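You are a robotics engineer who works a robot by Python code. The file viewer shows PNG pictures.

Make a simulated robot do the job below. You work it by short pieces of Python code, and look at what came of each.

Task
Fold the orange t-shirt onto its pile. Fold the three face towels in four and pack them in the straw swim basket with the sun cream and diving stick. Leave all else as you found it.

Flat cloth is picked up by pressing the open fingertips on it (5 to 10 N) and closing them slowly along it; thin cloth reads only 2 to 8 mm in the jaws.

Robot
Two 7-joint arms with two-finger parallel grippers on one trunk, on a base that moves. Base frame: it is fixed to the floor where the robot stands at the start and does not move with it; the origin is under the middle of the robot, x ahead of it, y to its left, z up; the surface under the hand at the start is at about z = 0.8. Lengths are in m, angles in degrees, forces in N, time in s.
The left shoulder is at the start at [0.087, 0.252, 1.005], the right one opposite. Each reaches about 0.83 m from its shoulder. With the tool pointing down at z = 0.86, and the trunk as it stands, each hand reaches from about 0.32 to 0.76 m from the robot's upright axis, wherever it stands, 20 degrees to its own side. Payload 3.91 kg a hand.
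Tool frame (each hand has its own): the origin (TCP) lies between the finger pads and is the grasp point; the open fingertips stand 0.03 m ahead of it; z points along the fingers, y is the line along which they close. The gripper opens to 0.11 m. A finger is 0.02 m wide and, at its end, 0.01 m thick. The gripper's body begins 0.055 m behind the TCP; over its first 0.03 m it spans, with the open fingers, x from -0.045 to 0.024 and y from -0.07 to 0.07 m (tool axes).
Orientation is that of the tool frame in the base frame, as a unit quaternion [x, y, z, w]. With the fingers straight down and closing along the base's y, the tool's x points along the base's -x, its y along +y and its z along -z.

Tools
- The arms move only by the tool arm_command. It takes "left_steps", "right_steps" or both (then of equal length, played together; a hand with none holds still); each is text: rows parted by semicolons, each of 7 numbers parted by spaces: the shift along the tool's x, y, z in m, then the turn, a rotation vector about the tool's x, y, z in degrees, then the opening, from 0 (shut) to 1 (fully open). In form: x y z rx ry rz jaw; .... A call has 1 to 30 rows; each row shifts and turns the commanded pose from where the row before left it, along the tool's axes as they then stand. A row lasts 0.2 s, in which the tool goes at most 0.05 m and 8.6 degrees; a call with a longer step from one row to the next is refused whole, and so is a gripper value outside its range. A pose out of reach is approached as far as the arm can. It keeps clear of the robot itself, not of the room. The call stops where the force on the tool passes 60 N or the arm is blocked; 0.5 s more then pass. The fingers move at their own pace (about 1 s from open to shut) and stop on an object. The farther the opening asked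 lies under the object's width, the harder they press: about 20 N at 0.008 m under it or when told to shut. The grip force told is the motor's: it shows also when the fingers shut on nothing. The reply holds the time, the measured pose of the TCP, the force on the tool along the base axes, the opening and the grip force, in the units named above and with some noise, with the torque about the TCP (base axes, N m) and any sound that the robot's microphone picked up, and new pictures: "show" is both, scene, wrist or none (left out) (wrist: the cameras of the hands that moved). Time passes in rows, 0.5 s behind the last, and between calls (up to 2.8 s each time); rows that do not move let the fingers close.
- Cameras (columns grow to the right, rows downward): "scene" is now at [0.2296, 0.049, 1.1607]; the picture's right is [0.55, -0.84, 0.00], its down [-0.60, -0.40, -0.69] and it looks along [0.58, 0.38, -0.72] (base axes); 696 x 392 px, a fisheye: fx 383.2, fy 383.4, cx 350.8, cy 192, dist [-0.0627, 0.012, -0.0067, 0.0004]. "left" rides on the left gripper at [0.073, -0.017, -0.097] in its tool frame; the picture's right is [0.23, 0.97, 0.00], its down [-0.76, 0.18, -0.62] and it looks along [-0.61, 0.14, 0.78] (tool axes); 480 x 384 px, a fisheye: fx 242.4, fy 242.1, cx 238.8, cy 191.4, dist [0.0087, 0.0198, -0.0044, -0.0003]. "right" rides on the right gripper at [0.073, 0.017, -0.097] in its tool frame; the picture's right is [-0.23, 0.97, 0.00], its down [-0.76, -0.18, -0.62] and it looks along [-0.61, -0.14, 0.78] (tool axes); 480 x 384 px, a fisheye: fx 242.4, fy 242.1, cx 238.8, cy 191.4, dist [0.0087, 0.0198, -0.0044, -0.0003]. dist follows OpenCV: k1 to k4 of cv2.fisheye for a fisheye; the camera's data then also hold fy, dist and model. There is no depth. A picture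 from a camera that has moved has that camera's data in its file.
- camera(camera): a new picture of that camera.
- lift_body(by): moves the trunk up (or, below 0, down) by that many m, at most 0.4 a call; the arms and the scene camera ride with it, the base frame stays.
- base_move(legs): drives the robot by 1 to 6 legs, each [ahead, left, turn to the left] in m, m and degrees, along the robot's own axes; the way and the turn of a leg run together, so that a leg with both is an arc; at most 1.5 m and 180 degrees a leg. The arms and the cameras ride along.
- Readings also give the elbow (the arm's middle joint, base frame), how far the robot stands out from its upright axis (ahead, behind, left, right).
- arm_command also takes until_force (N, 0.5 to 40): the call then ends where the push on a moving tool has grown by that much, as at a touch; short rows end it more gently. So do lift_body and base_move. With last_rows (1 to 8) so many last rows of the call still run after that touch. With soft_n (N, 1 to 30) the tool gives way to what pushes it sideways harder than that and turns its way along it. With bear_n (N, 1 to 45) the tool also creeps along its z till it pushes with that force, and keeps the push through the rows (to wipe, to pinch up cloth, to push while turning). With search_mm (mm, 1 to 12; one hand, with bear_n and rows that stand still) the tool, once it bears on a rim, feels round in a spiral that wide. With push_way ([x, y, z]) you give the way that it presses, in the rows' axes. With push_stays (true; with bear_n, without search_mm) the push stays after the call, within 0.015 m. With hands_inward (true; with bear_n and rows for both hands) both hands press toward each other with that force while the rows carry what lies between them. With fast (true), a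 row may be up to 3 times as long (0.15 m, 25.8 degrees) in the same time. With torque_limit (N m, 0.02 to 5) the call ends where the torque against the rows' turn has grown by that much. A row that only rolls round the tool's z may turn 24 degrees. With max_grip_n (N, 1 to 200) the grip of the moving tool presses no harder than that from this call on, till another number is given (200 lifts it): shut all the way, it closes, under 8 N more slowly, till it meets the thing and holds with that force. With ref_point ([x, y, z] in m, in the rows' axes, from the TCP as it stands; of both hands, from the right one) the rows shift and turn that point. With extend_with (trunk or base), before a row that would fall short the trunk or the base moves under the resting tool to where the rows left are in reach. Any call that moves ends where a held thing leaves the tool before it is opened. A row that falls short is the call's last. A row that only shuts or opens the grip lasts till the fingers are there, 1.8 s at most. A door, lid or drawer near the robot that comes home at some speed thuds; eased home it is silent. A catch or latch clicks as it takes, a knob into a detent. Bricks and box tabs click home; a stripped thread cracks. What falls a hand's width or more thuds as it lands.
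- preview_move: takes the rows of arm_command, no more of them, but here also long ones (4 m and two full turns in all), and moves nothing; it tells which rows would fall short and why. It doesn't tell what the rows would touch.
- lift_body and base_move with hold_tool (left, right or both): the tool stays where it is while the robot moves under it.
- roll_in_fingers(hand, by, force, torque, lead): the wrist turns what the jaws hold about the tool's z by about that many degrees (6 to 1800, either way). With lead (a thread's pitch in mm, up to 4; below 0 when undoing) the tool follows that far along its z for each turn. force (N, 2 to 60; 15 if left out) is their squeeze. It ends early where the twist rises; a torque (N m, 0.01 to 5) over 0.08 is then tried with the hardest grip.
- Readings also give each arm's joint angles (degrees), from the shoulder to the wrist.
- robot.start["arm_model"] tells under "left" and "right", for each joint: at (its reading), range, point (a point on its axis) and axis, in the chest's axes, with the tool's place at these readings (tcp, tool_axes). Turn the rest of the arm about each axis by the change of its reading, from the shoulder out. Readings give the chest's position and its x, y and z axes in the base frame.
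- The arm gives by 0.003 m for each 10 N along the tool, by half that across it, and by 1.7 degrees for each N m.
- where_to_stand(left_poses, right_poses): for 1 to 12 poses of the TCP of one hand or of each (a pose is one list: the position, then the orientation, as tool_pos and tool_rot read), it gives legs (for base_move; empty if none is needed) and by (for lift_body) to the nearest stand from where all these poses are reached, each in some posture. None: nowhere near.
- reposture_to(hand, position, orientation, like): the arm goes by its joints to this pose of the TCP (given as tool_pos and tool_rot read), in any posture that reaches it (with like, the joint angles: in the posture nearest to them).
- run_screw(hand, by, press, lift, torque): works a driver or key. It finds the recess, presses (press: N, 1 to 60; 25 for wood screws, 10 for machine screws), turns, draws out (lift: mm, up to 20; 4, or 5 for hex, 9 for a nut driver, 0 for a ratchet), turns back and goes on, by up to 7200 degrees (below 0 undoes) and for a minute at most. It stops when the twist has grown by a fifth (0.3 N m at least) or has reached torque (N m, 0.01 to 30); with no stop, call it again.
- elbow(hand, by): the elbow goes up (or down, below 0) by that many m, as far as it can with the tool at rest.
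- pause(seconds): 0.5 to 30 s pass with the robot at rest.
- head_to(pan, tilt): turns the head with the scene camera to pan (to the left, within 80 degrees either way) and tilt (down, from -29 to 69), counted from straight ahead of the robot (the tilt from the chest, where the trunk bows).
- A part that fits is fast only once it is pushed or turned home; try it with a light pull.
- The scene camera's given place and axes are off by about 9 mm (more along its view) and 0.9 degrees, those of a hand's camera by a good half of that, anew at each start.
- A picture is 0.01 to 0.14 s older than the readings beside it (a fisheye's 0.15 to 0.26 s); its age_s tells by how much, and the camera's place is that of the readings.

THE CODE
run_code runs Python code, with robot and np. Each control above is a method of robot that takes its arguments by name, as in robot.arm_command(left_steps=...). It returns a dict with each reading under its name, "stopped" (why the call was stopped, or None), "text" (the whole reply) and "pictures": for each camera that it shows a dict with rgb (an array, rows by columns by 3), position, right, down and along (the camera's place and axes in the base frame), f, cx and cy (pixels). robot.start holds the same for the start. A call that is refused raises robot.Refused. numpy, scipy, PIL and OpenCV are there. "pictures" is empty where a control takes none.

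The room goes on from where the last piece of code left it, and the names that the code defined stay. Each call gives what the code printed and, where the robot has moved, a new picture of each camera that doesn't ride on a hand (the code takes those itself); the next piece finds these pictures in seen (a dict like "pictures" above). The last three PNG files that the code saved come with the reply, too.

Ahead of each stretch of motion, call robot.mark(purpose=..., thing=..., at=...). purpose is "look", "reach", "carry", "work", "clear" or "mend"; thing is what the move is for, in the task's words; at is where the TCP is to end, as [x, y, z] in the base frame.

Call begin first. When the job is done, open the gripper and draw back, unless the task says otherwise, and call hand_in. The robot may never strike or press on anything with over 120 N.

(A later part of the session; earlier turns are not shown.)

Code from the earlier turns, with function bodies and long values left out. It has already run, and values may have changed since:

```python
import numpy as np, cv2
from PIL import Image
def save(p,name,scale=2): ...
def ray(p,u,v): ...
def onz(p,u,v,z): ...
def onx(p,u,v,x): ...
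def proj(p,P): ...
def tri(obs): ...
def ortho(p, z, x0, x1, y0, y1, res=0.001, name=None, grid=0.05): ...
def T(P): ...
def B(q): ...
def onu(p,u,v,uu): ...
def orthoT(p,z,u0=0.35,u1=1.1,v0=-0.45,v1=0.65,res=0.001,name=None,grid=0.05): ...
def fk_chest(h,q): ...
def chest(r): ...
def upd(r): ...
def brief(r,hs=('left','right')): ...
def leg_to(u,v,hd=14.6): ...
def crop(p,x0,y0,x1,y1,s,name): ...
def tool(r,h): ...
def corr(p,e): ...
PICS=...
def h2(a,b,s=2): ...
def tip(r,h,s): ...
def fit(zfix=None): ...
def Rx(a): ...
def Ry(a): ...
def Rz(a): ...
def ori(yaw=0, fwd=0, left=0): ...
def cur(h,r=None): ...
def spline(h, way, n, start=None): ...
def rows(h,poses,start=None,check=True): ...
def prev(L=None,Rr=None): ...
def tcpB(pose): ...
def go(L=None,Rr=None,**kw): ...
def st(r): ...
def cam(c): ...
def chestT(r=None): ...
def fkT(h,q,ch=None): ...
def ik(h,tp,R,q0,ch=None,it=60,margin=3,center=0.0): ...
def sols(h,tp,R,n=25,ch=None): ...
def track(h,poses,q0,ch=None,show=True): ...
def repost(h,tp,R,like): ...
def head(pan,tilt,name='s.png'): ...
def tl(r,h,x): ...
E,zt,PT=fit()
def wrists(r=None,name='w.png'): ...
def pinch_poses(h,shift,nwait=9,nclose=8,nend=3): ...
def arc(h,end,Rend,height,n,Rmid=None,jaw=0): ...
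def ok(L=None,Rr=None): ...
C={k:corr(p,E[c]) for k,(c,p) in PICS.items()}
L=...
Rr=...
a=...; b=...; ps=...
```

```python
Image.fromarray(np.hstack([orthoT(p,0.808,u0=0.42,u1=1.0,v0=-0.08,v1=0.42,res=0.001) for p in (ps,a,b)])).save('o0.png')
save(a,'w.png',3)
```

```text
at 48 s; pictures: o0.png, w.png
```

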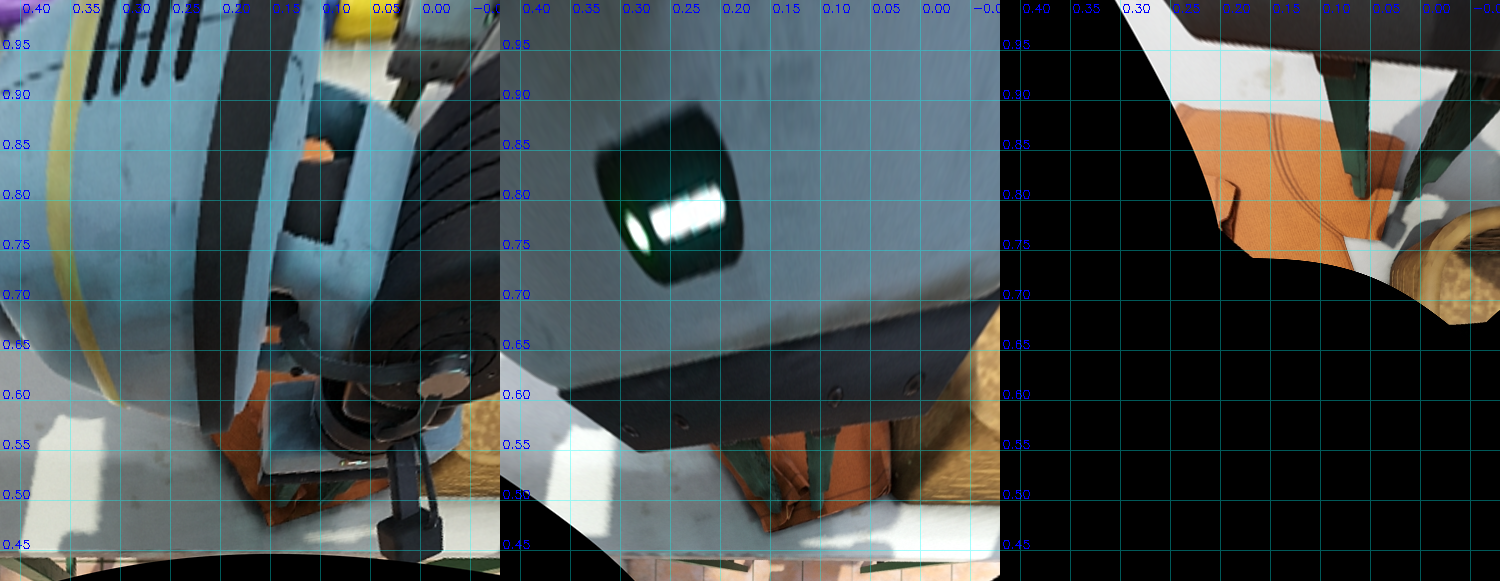

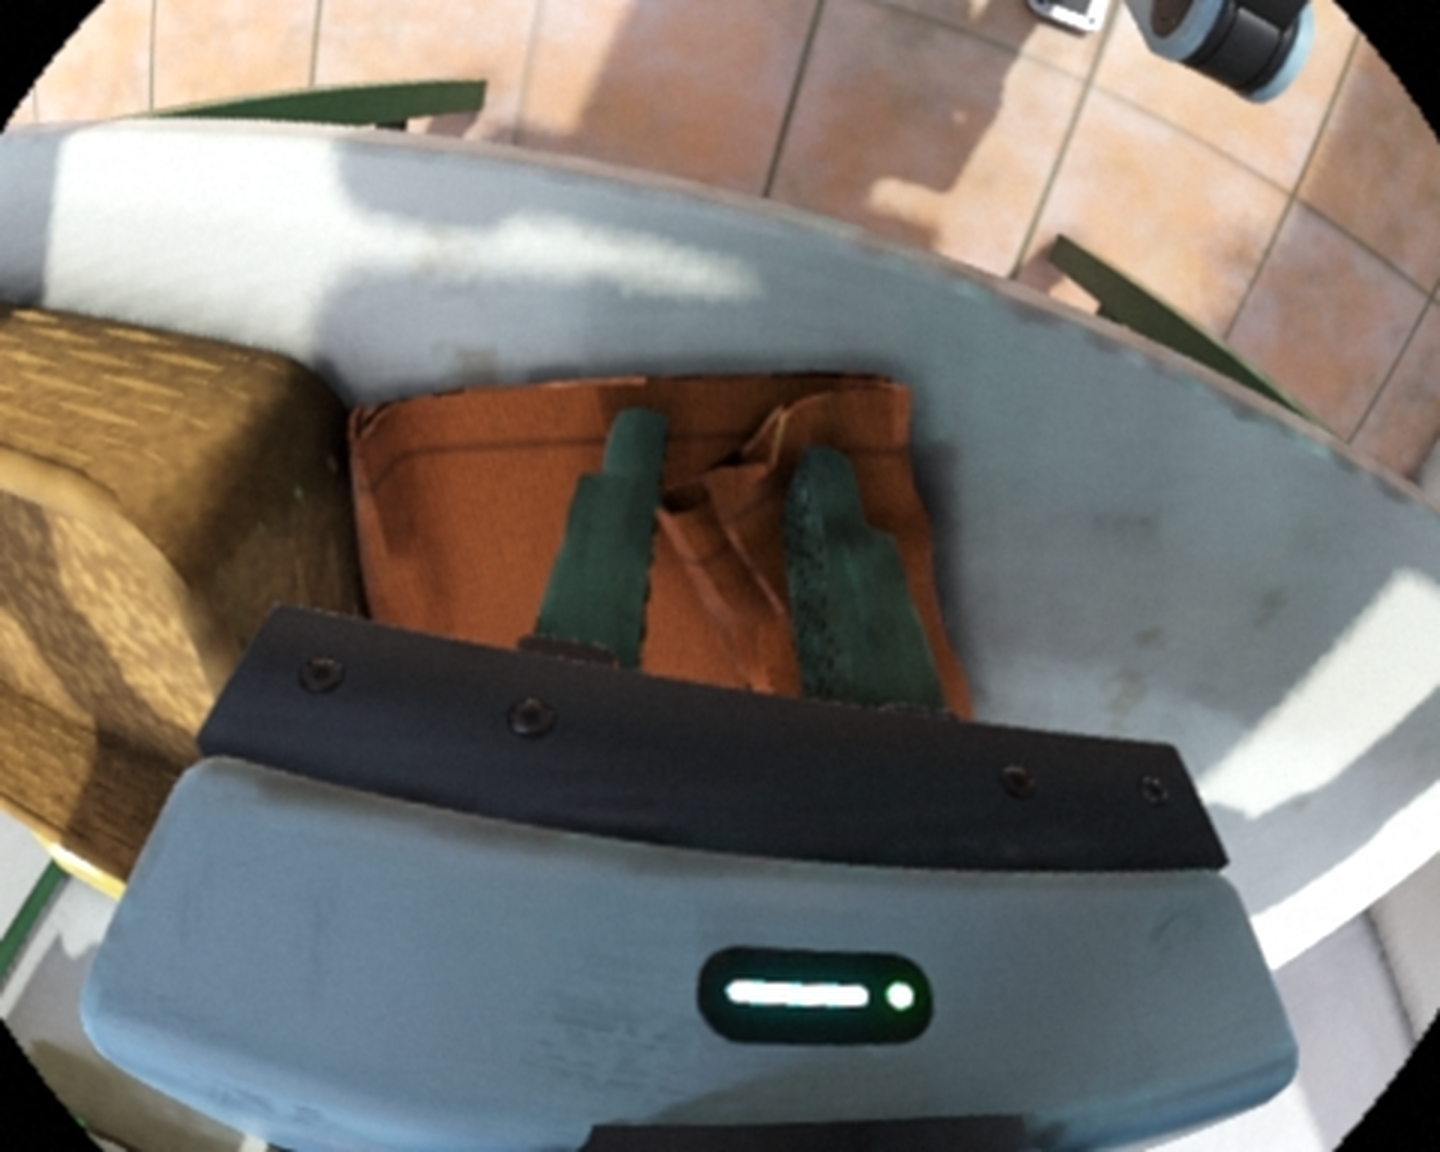

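```python
PL,RL,_=cur('left'); PR,RR,_=cur('right')
L=spline('left',[(0.5,[0.492,0.21,PL[2]],RL,.26),(1,[0.503,0.295,PL[2]],RL,.26)],14)
if ok(L):
    robot.mark(purpose="mend", thing="orange t-shirt, slide the hem back", at=tcpB(L[-1]))
    r=go(L,None,bear_n=3.5); a,b=wrists(); ps=cam('scene'); save(ps,'s.png')
    Image.fromarray(np.hstack([orthoT(p,0.808,u0=0.42,u1=1.0,v0=-0.08,v1=0.42,res=0.001) for p in (ps,a,b)])).save('o0.png')
```

```text
every row is in reach
t 51.2 stopped None chest [0.193 0.258 1.016]
  left tip [0.5043 0.2931 0.8138] z [ 0.01 -0.14 -0.99] F [0.3, -2.3, 7.4] gap 0.0273 gf 0.1 q [117.6, 25.7, -77.1, 125.6, -92.0, 93.8, -80.9] elb [0.52 0.63 0.97]
  right tip [0.8045 0.0375 0.8152] z [ 0.13  0.   -0.99] F [0.0, -0.2, -0.1] gap 0.0333 gf 0.1 q [132.3, 27.9, -97.5, 66.1, -87.4, 82.5, -137.1] elb [ 0.51 -0.12  1.04]
  >> left joints allow a turn about the tool's z of: [90.0, -250.0]
at 51 s; pictures: scene, w.png, s.png, o0.png
```

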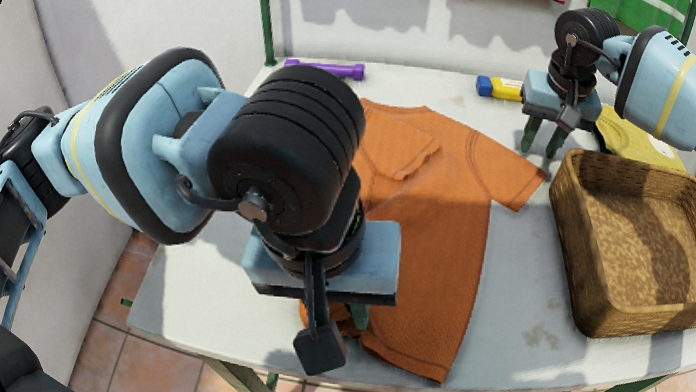

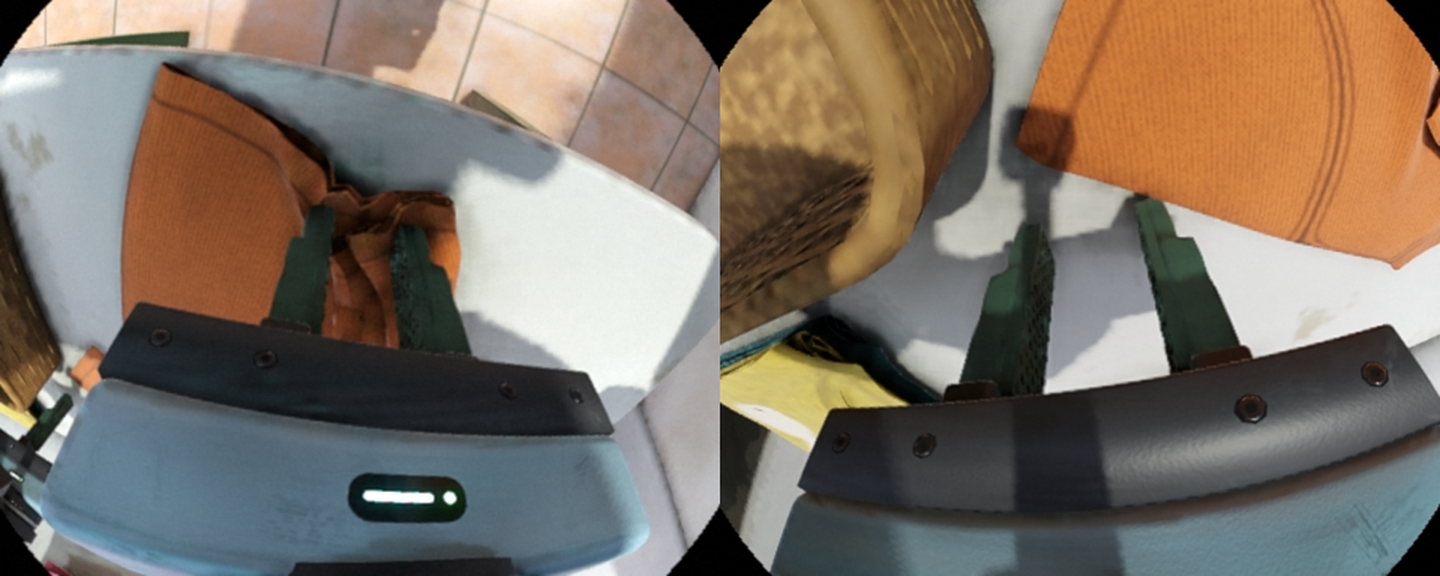

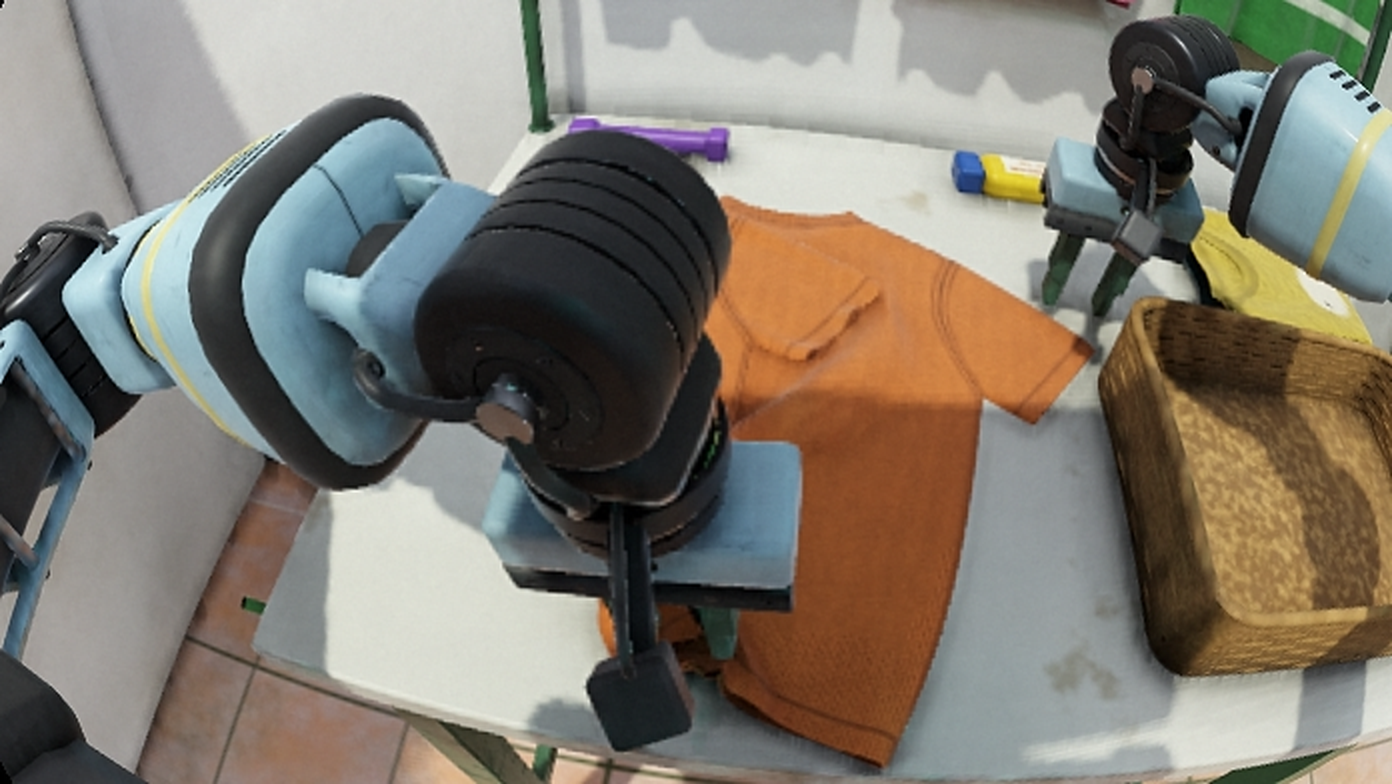

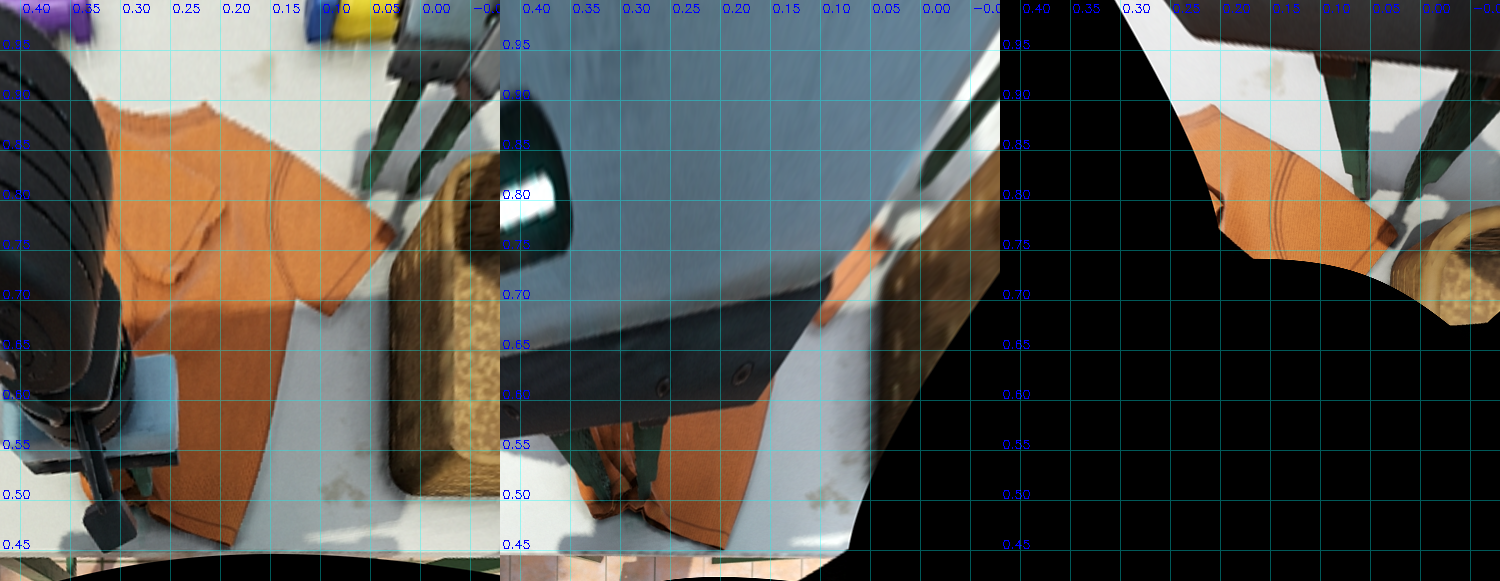

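```python
PL,RL,_=cur('left'); PR,RR,_=cur('right')
L=spline('left',[(0.4,PL+[0,0.005,0.045],RL,.26),(1,[0.53,0.40,0.90],ori(0,0,-20),.26)],12)
Rr=spline('right',[(0.35,[0.78,0.07,0.90],ori(-5,8,5),.3),(1,[0.53,0.14,0.90],ori(0,0,15),.26)],12)
if ok(L,Rr):
    robot.mark(purpose="mend", thing="orange t-shirt, bunched hem", at=tcpB(L[-1]))
    r=go(L,Rr); a,b=wrists(); ps=cam('scene'); save(ps,'s.png')
    Image.fromarray(np.hstack([orthoT(p,0.808,u0=0.42,u1=0.95,v0=0.0,v1=0.42,res=0.0008) for p in (ps,a,b)])).save('o0.png')
```

```text
every row is in reach
t 54.3 stopped None chest [0.194 0.258 1.016]
  left tip [0.5308 0.4009 0.8968] z [-0.   -0.34 -0.94] F [-0.3, -0.5, -0.1] gap 0.0281 gf 0.0 q [116.5, 49.8, -59.4, 127.9, -75.9, 93.0, -100.3] elb [0.45 0.75 0.98]
  right tip [0.5296 0.1397 0.8981] z [ 0.    0.26 -0.97] F [0.1, -0.1, -0.1] gap 0.0273 gf 0.0 q [141.3, 45.9, -87.1, 125.7, -70.5, 80.2, -99.6] elb [ 0.45 -0.21  1.07]
  >> left joints allow a turn about the tool's z of: [70.0, -280.0]
  >> right joints allow a turn about the tool's z of: [280.0, -70.0]
at 54 s; pictures: scene, w.png, s.png, o0.png
```

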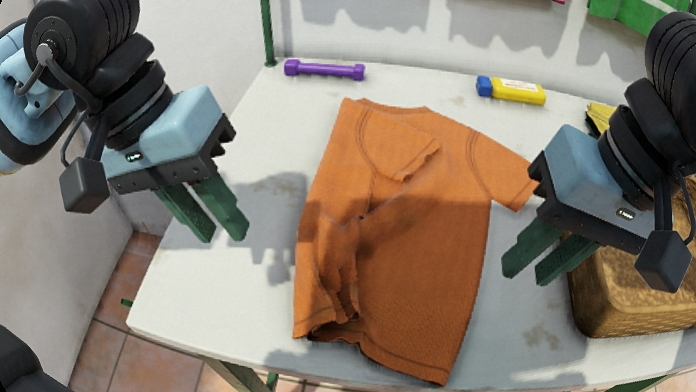

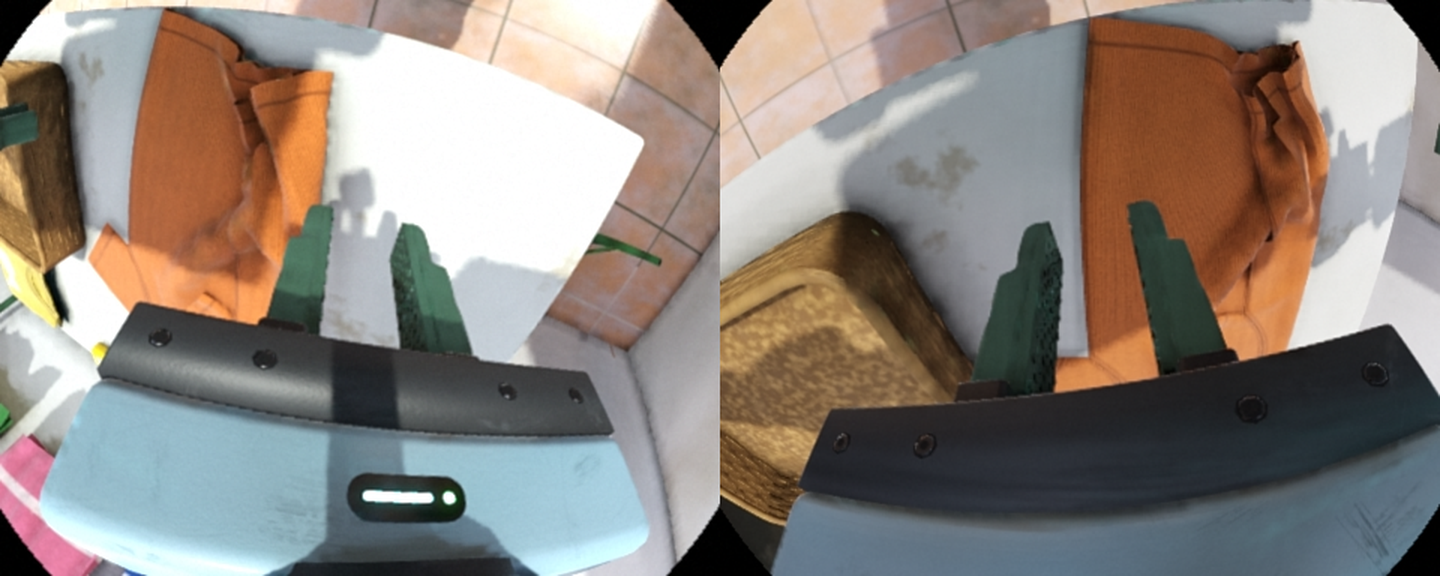

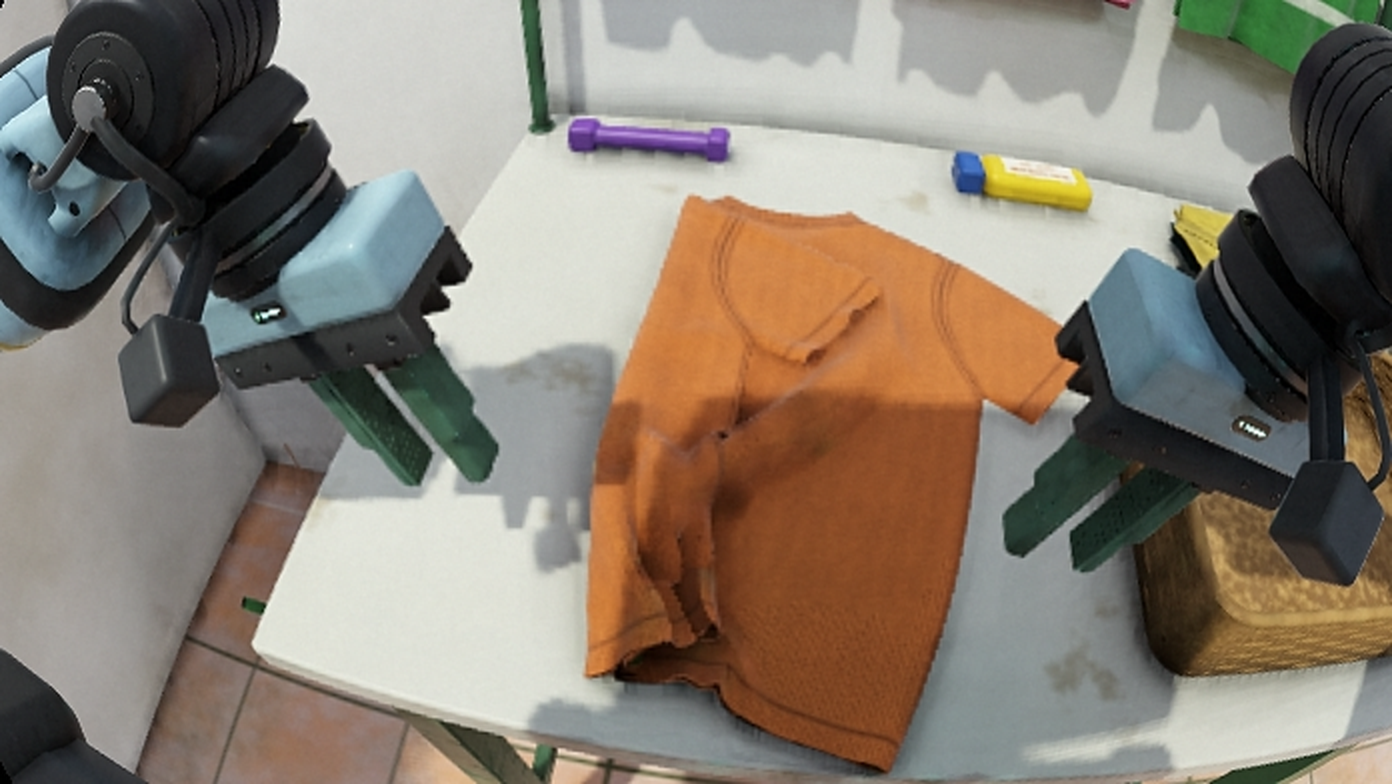

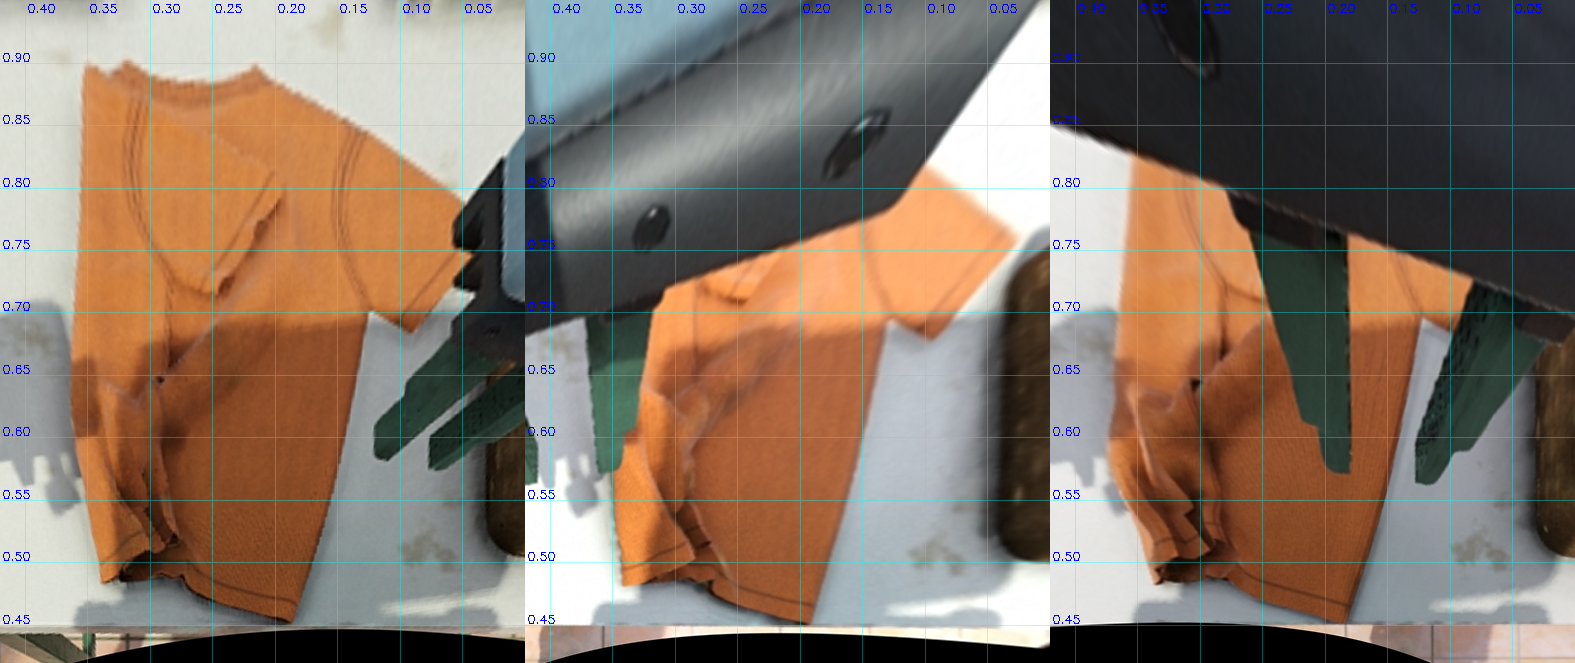

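```python
crop(ps,270,200,410,370,6,'c.png')
crop(b,310,10,430,170,6,'c2.png')
crop(a,120,10,250,190,6,'c3.png')
```

```text
at 54 s; pictures: c.png, c2.png, c3.png
```

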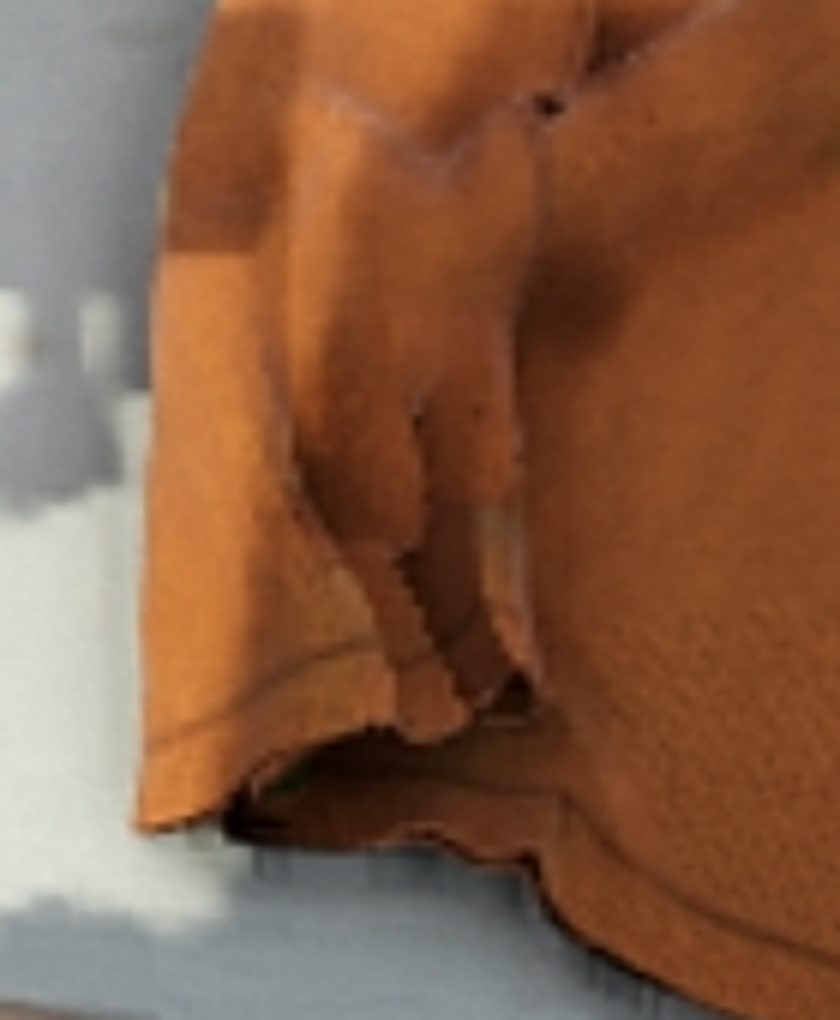

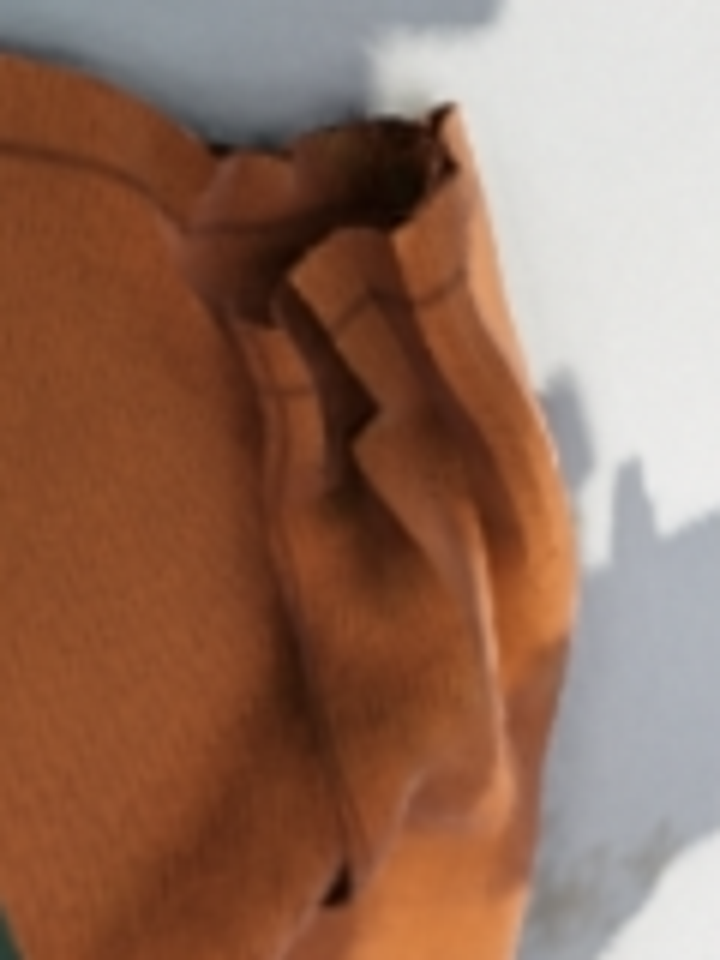

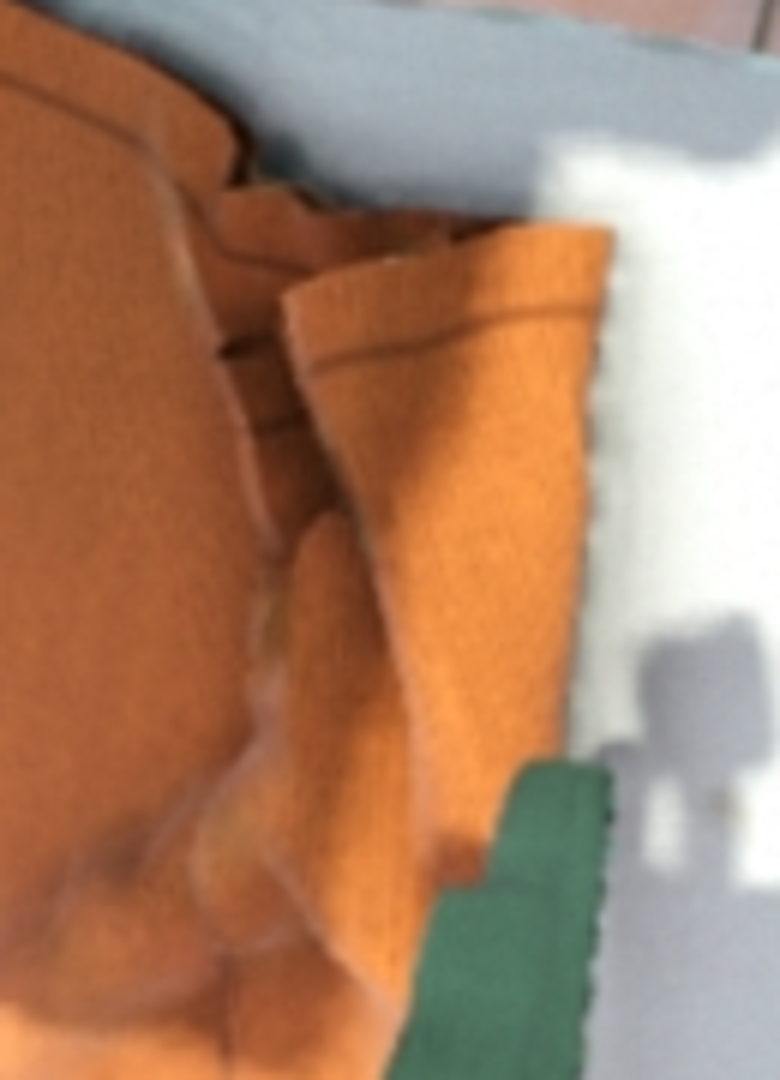

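```python
def cu(x,y,ox,oy,s): return (ox+(x+.5)/s-.5,oy+(y+.5)/s-.5)
F={'foldcorner':[(ps,*cu(137,828,270,200,6)),(b,*cu(455,105,310,10,6)),(a,*cu(612,230,120,10,6))],
'ridge1':[(ps,*cu(395,725,270,200,6)),(b,*cu(395,235,310,10,6)),(a,*cu(285,295,120,10,6))],
'ridge2':[(ps,*cu(468,720,270,200,6)),(b,*cu(285,275,310,10,6))],
'ridge2b':[(ps,*cu(405,555,270,200,6)),(b,*cu(378,410,310,10,6))],
'corner':[(ps,*cu(540,705,270,200,6)),(b,*cu(235,320,310,10,6)),(a,*cu(220,352,120,10,6))],
'dot':[(ps,*cu(548,103,270,200,6)),(b,*cu(340,893,310,10,6))],
'hemR':[(ps,*h2(888,771)),(b,*h2(1089-720,17,1.5)),(a,*h2(162,10,1.5))]}
for k,o in F.items():
    X,res=tri(o); print(k,T(X),res)
```

```text
foldcorner [0.4834 0.3399 0.8049] [0.0018 0.0002 0.0016]
ridge1 [0.5007 0.2984 0.8292] [0.0008 0.0008 0.0016]
ridge2 [0.51   0.2876 0.8135] [0.0009 0.0009]
ridge2b [0.5355 0.3022 0.8199] [0.0013 0.0013]
corner [0.5153 0.2762 0.813 ] [0.0005 0.0003 0.0004]
dot [0.6321 0.2911 0.8242] [0.0017 0.0017]
hemR [0.4521 0.1859 0.804 ] [0.0016 0.0015 0.0004]
at 54 s; pictures: none, as the robot has not moved
```

```python
L=spline('left',[(0.65,[0.498,0.342,0.845],ori(0,0,-12),0),(1,[0.497,0.335,0.815],ori(0,0,-12),0)],9)
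Rr=spline('right',[(0.65,[0.47,0.192,0.84],ori(0,0,10),0),(1,[0.468,0.197,0.812],ori(0,0,10),0)],9)
if ok(L,Rr):
    robot.mark(purpose="mend", thing="orange t-shirt, stretch the hem", at=tcpB(([0.47,0.125,0.805],Rr[-1][1])))
    r=go(L,Rr)
    PL,RL,_=cur('left'); PR,RR,_=cur('right')
    L=[(PL,RL,0)]*6+spline('left',[(1,PL+[-0.018,0.012,0],RL,0)],12)
    Rr=[(PR,RR,0)]*6+spline('right',[(1,PR+[0.002,-0.072,0],RR,0)],12)
    r=go(L,Rr,bear_n=4); a,b=wrists(); ps=cam('scene'); save(ps,'s.png')
    Image.fromarray(np.hstack([orthoT(p,0.808,u0=0.42,u1=0.95,v0=0.0,v1=0.42,res=0.0008) for p in (ps,a,b)])).save('o0.png')
```

```text
every row is in reach
t 56.5 stopped None chest [0.194 0.258 1.016]
  left tip [0.4963 0.3346 0.8155] z [-0.   -0.21 -0.98] F [-0.1, 0.2, 0.0] gap 0.0 gf 15.7 q [114.0, 35.8, -72.5, 132.3, -90.7, 92.2, -84.5] elb [0.5  0.68 0.96]
  right tip [0.4685 0.1979 0.8122] z [ 0.    0.18 -0.98] F [0.0, 0.0, 0.4] gap 0.0 gf 15.7 q [136.7, 31.9, -95.5, 134.8, -85.3, 73.7, -78.2] elb [ 0.5  -0.15  1.06]
  >> left joints allow a turn about the tool's z of: [80.0, -260.0]
  >> right joints allow a turn about the tool's z of: [250.0, -90.0]
t 60.6 stopped None chest [0.193 0.258 1.016]
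  left tip [0.4779 0.3446 0.8056] z [-0.   -0.21 -0.98] F [1.2, -0.4, 3.3] gap 0.0 gf 16.1 q [112.3, 38.0, -72.9, 136.6, -92.2, 91.6, -82.6] elb [0.49 0.69 0.95]
  right tip [0.4703 0.1278 0.8035] z [ 0.    0.18 -0.98] F [-0.2, 2.2, 7.3] gap 0.0 gf 15.9 q [135.1, 47.0, -96.4, 140.2, -85.8, 75.2, -87.9] elb [ 0.45 -0.22  1.04]
  >> left joints allow a turn about the tool's z of: [90.0, -250.0]
  >> right joints allow a turn about the tool's z of: [260.0, -80.0]
at 61 s; pictures: scene, w.png, s.png, o0.png
```

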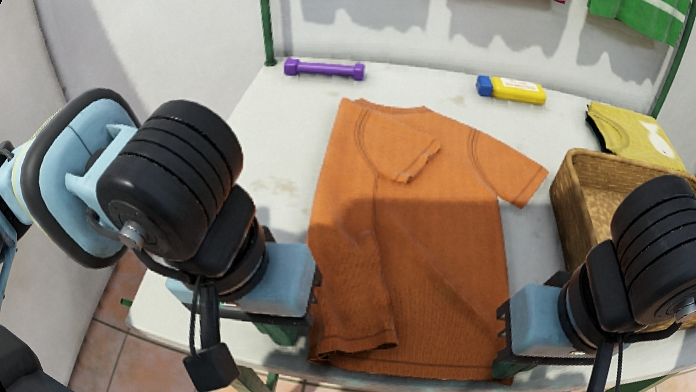

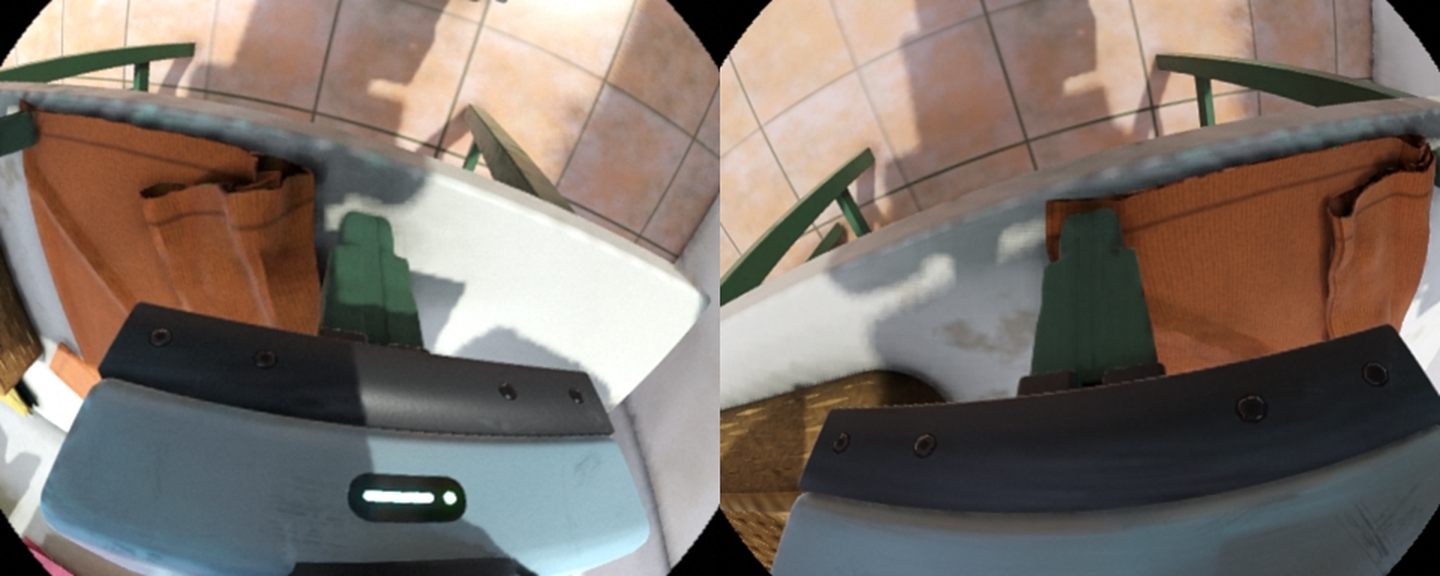

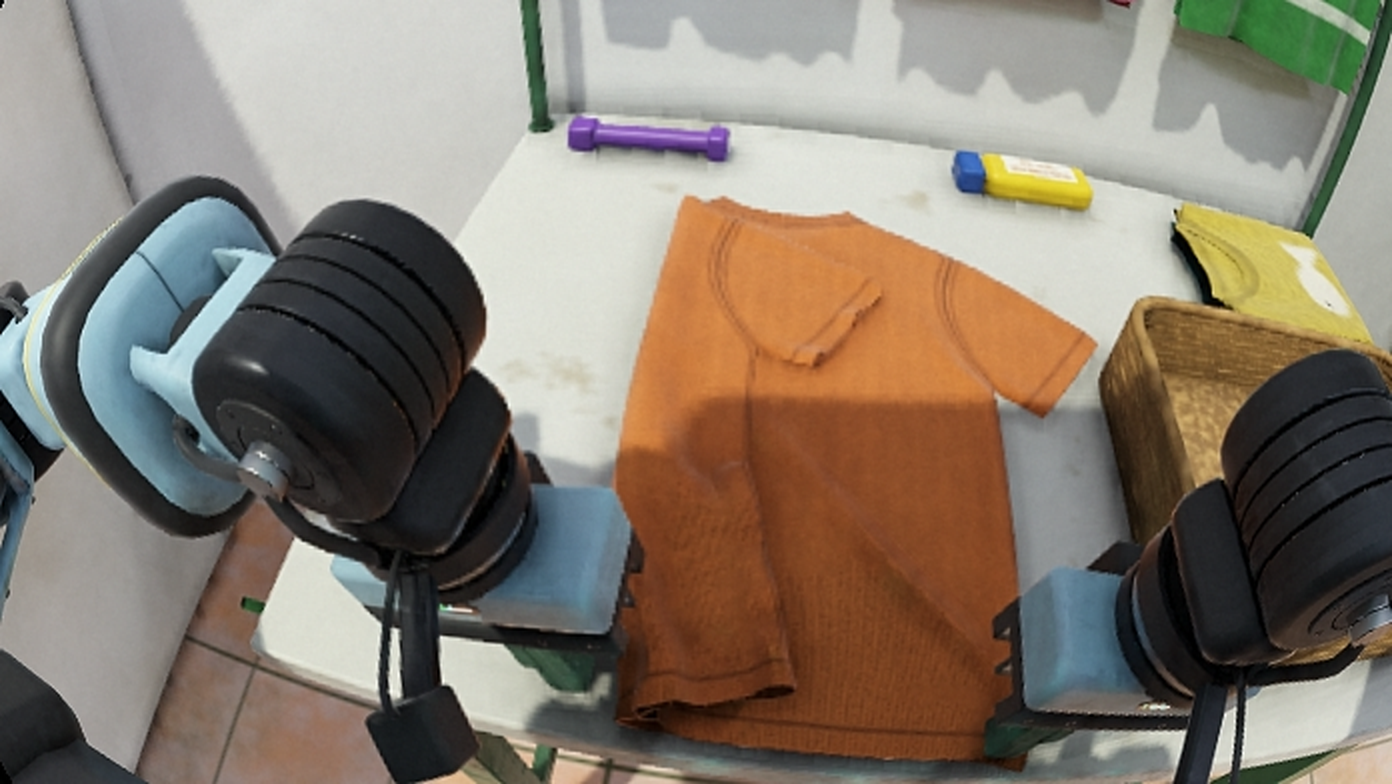

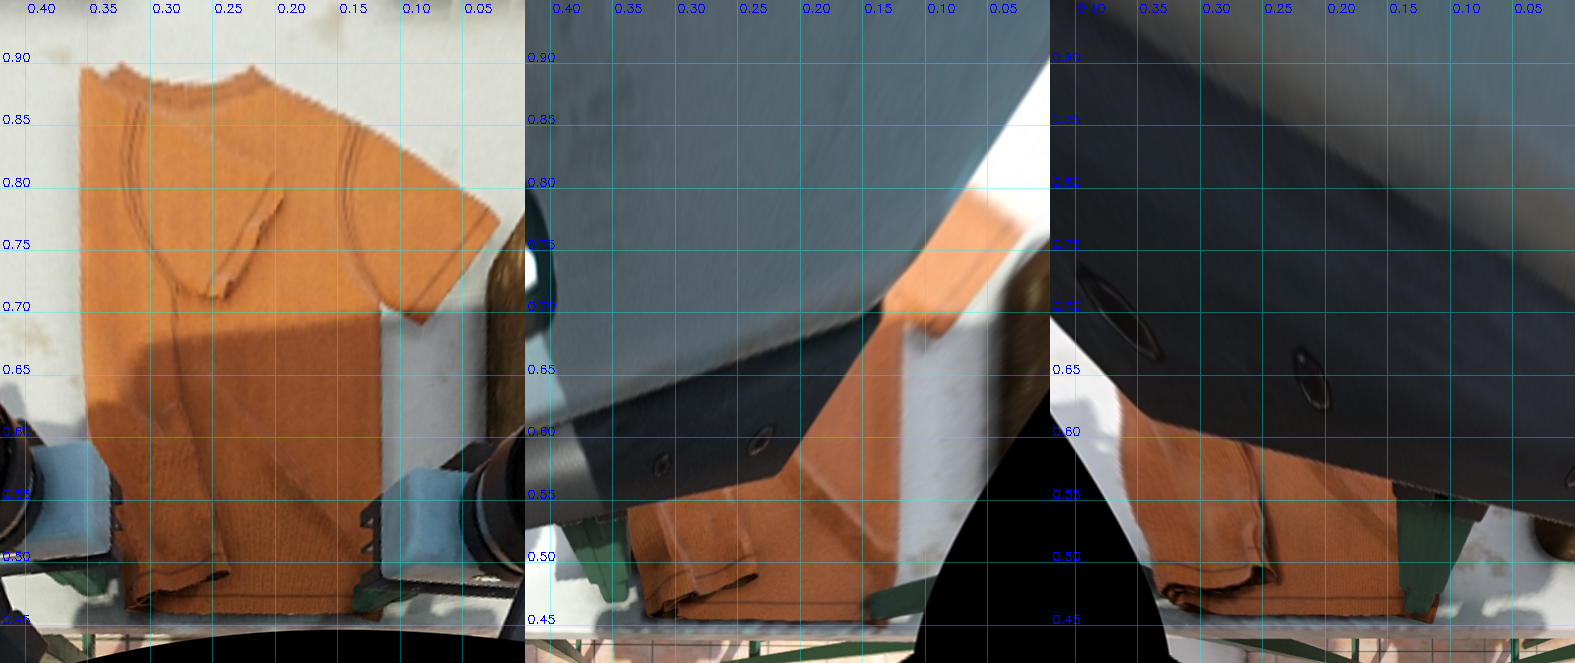

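```python
PL,RL,_=cur('left'); PR,RR,_=cur('right')
L=spline('left',[(0.2,PL+[0.0,0.012,0.05],RL,0.1),(0.45,[0.49,0.31,0.875],ori(0,0,-10),.22),(0.8,[0.475,0.15,0.855],ori(0,0,-4),.22),(1,[0.47,0.136,0.817],ori(0,0,-3),.22)],20)
Rr=spline('right',[(0.15,PR+[0.003,-0.005,0.05],RR,0.1),(0.35,[0.57,0.09,0.92],ori(-5,0,8),.26),(0.7,[0.76,0.068,0.905],ori(-10,0,0),.28),(1,[0.775,0.063,0.835],ori(-10,0,0),.28)],20)
if ok(L,Rr):
    robot.mark(purpose="reach", thing="orange t-shirt, right sleeve and hem corner", at=tcpB(([0.775,0.06,0.805],Rr[-1][1])))
    r=go(L,Rr); a,b=wrists(); ps=cam('scene'); save(ps,'s.png')
    Image.fromarray(np.hstack([orthoT(a,0.805,u0=0.42,u1=0.62,v0=0.0,v1=0.25,res=0.0004),orthoT(b,0.805,u0=0.66,u1=0.86,v0=-0.05,v1=0.2,res=0.0004)])).save('o0.png')
```

```text
every row is in reach
t 65.1 stopped None chest [0.193 0.258 1.017]
  left tip [0.4689 0.1365 0.8166] z [ 0.   -0.06 -1.  ] F [0.0, 0.1, 0.2] gap 0.0239 gf 0.1 q [122.8, -5.5, -82.7, 103.2, -91.9, 94.9, -71.3] elb [0.54 0.45 0.99]
  right tip [0.7748 0.0623 0.8319] z [ 0.   -0.01 -1.  ] F [0.4, -0.1, 0.0] gap 0.0286 gf 0.0 q [133.8, 24.8, -97.1, 65.2, -81.9, 90.2, -130.3] elb [ 0.52 -0.11  1.05]
  >> left joints allow a turn about the tool's z of: [100.0, -240.0]
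  >> right joints allow a turn about the tool's z of: [310.0, -40.0]
at 65 s; pictures: scene, w.png, s.png, o0.png
```

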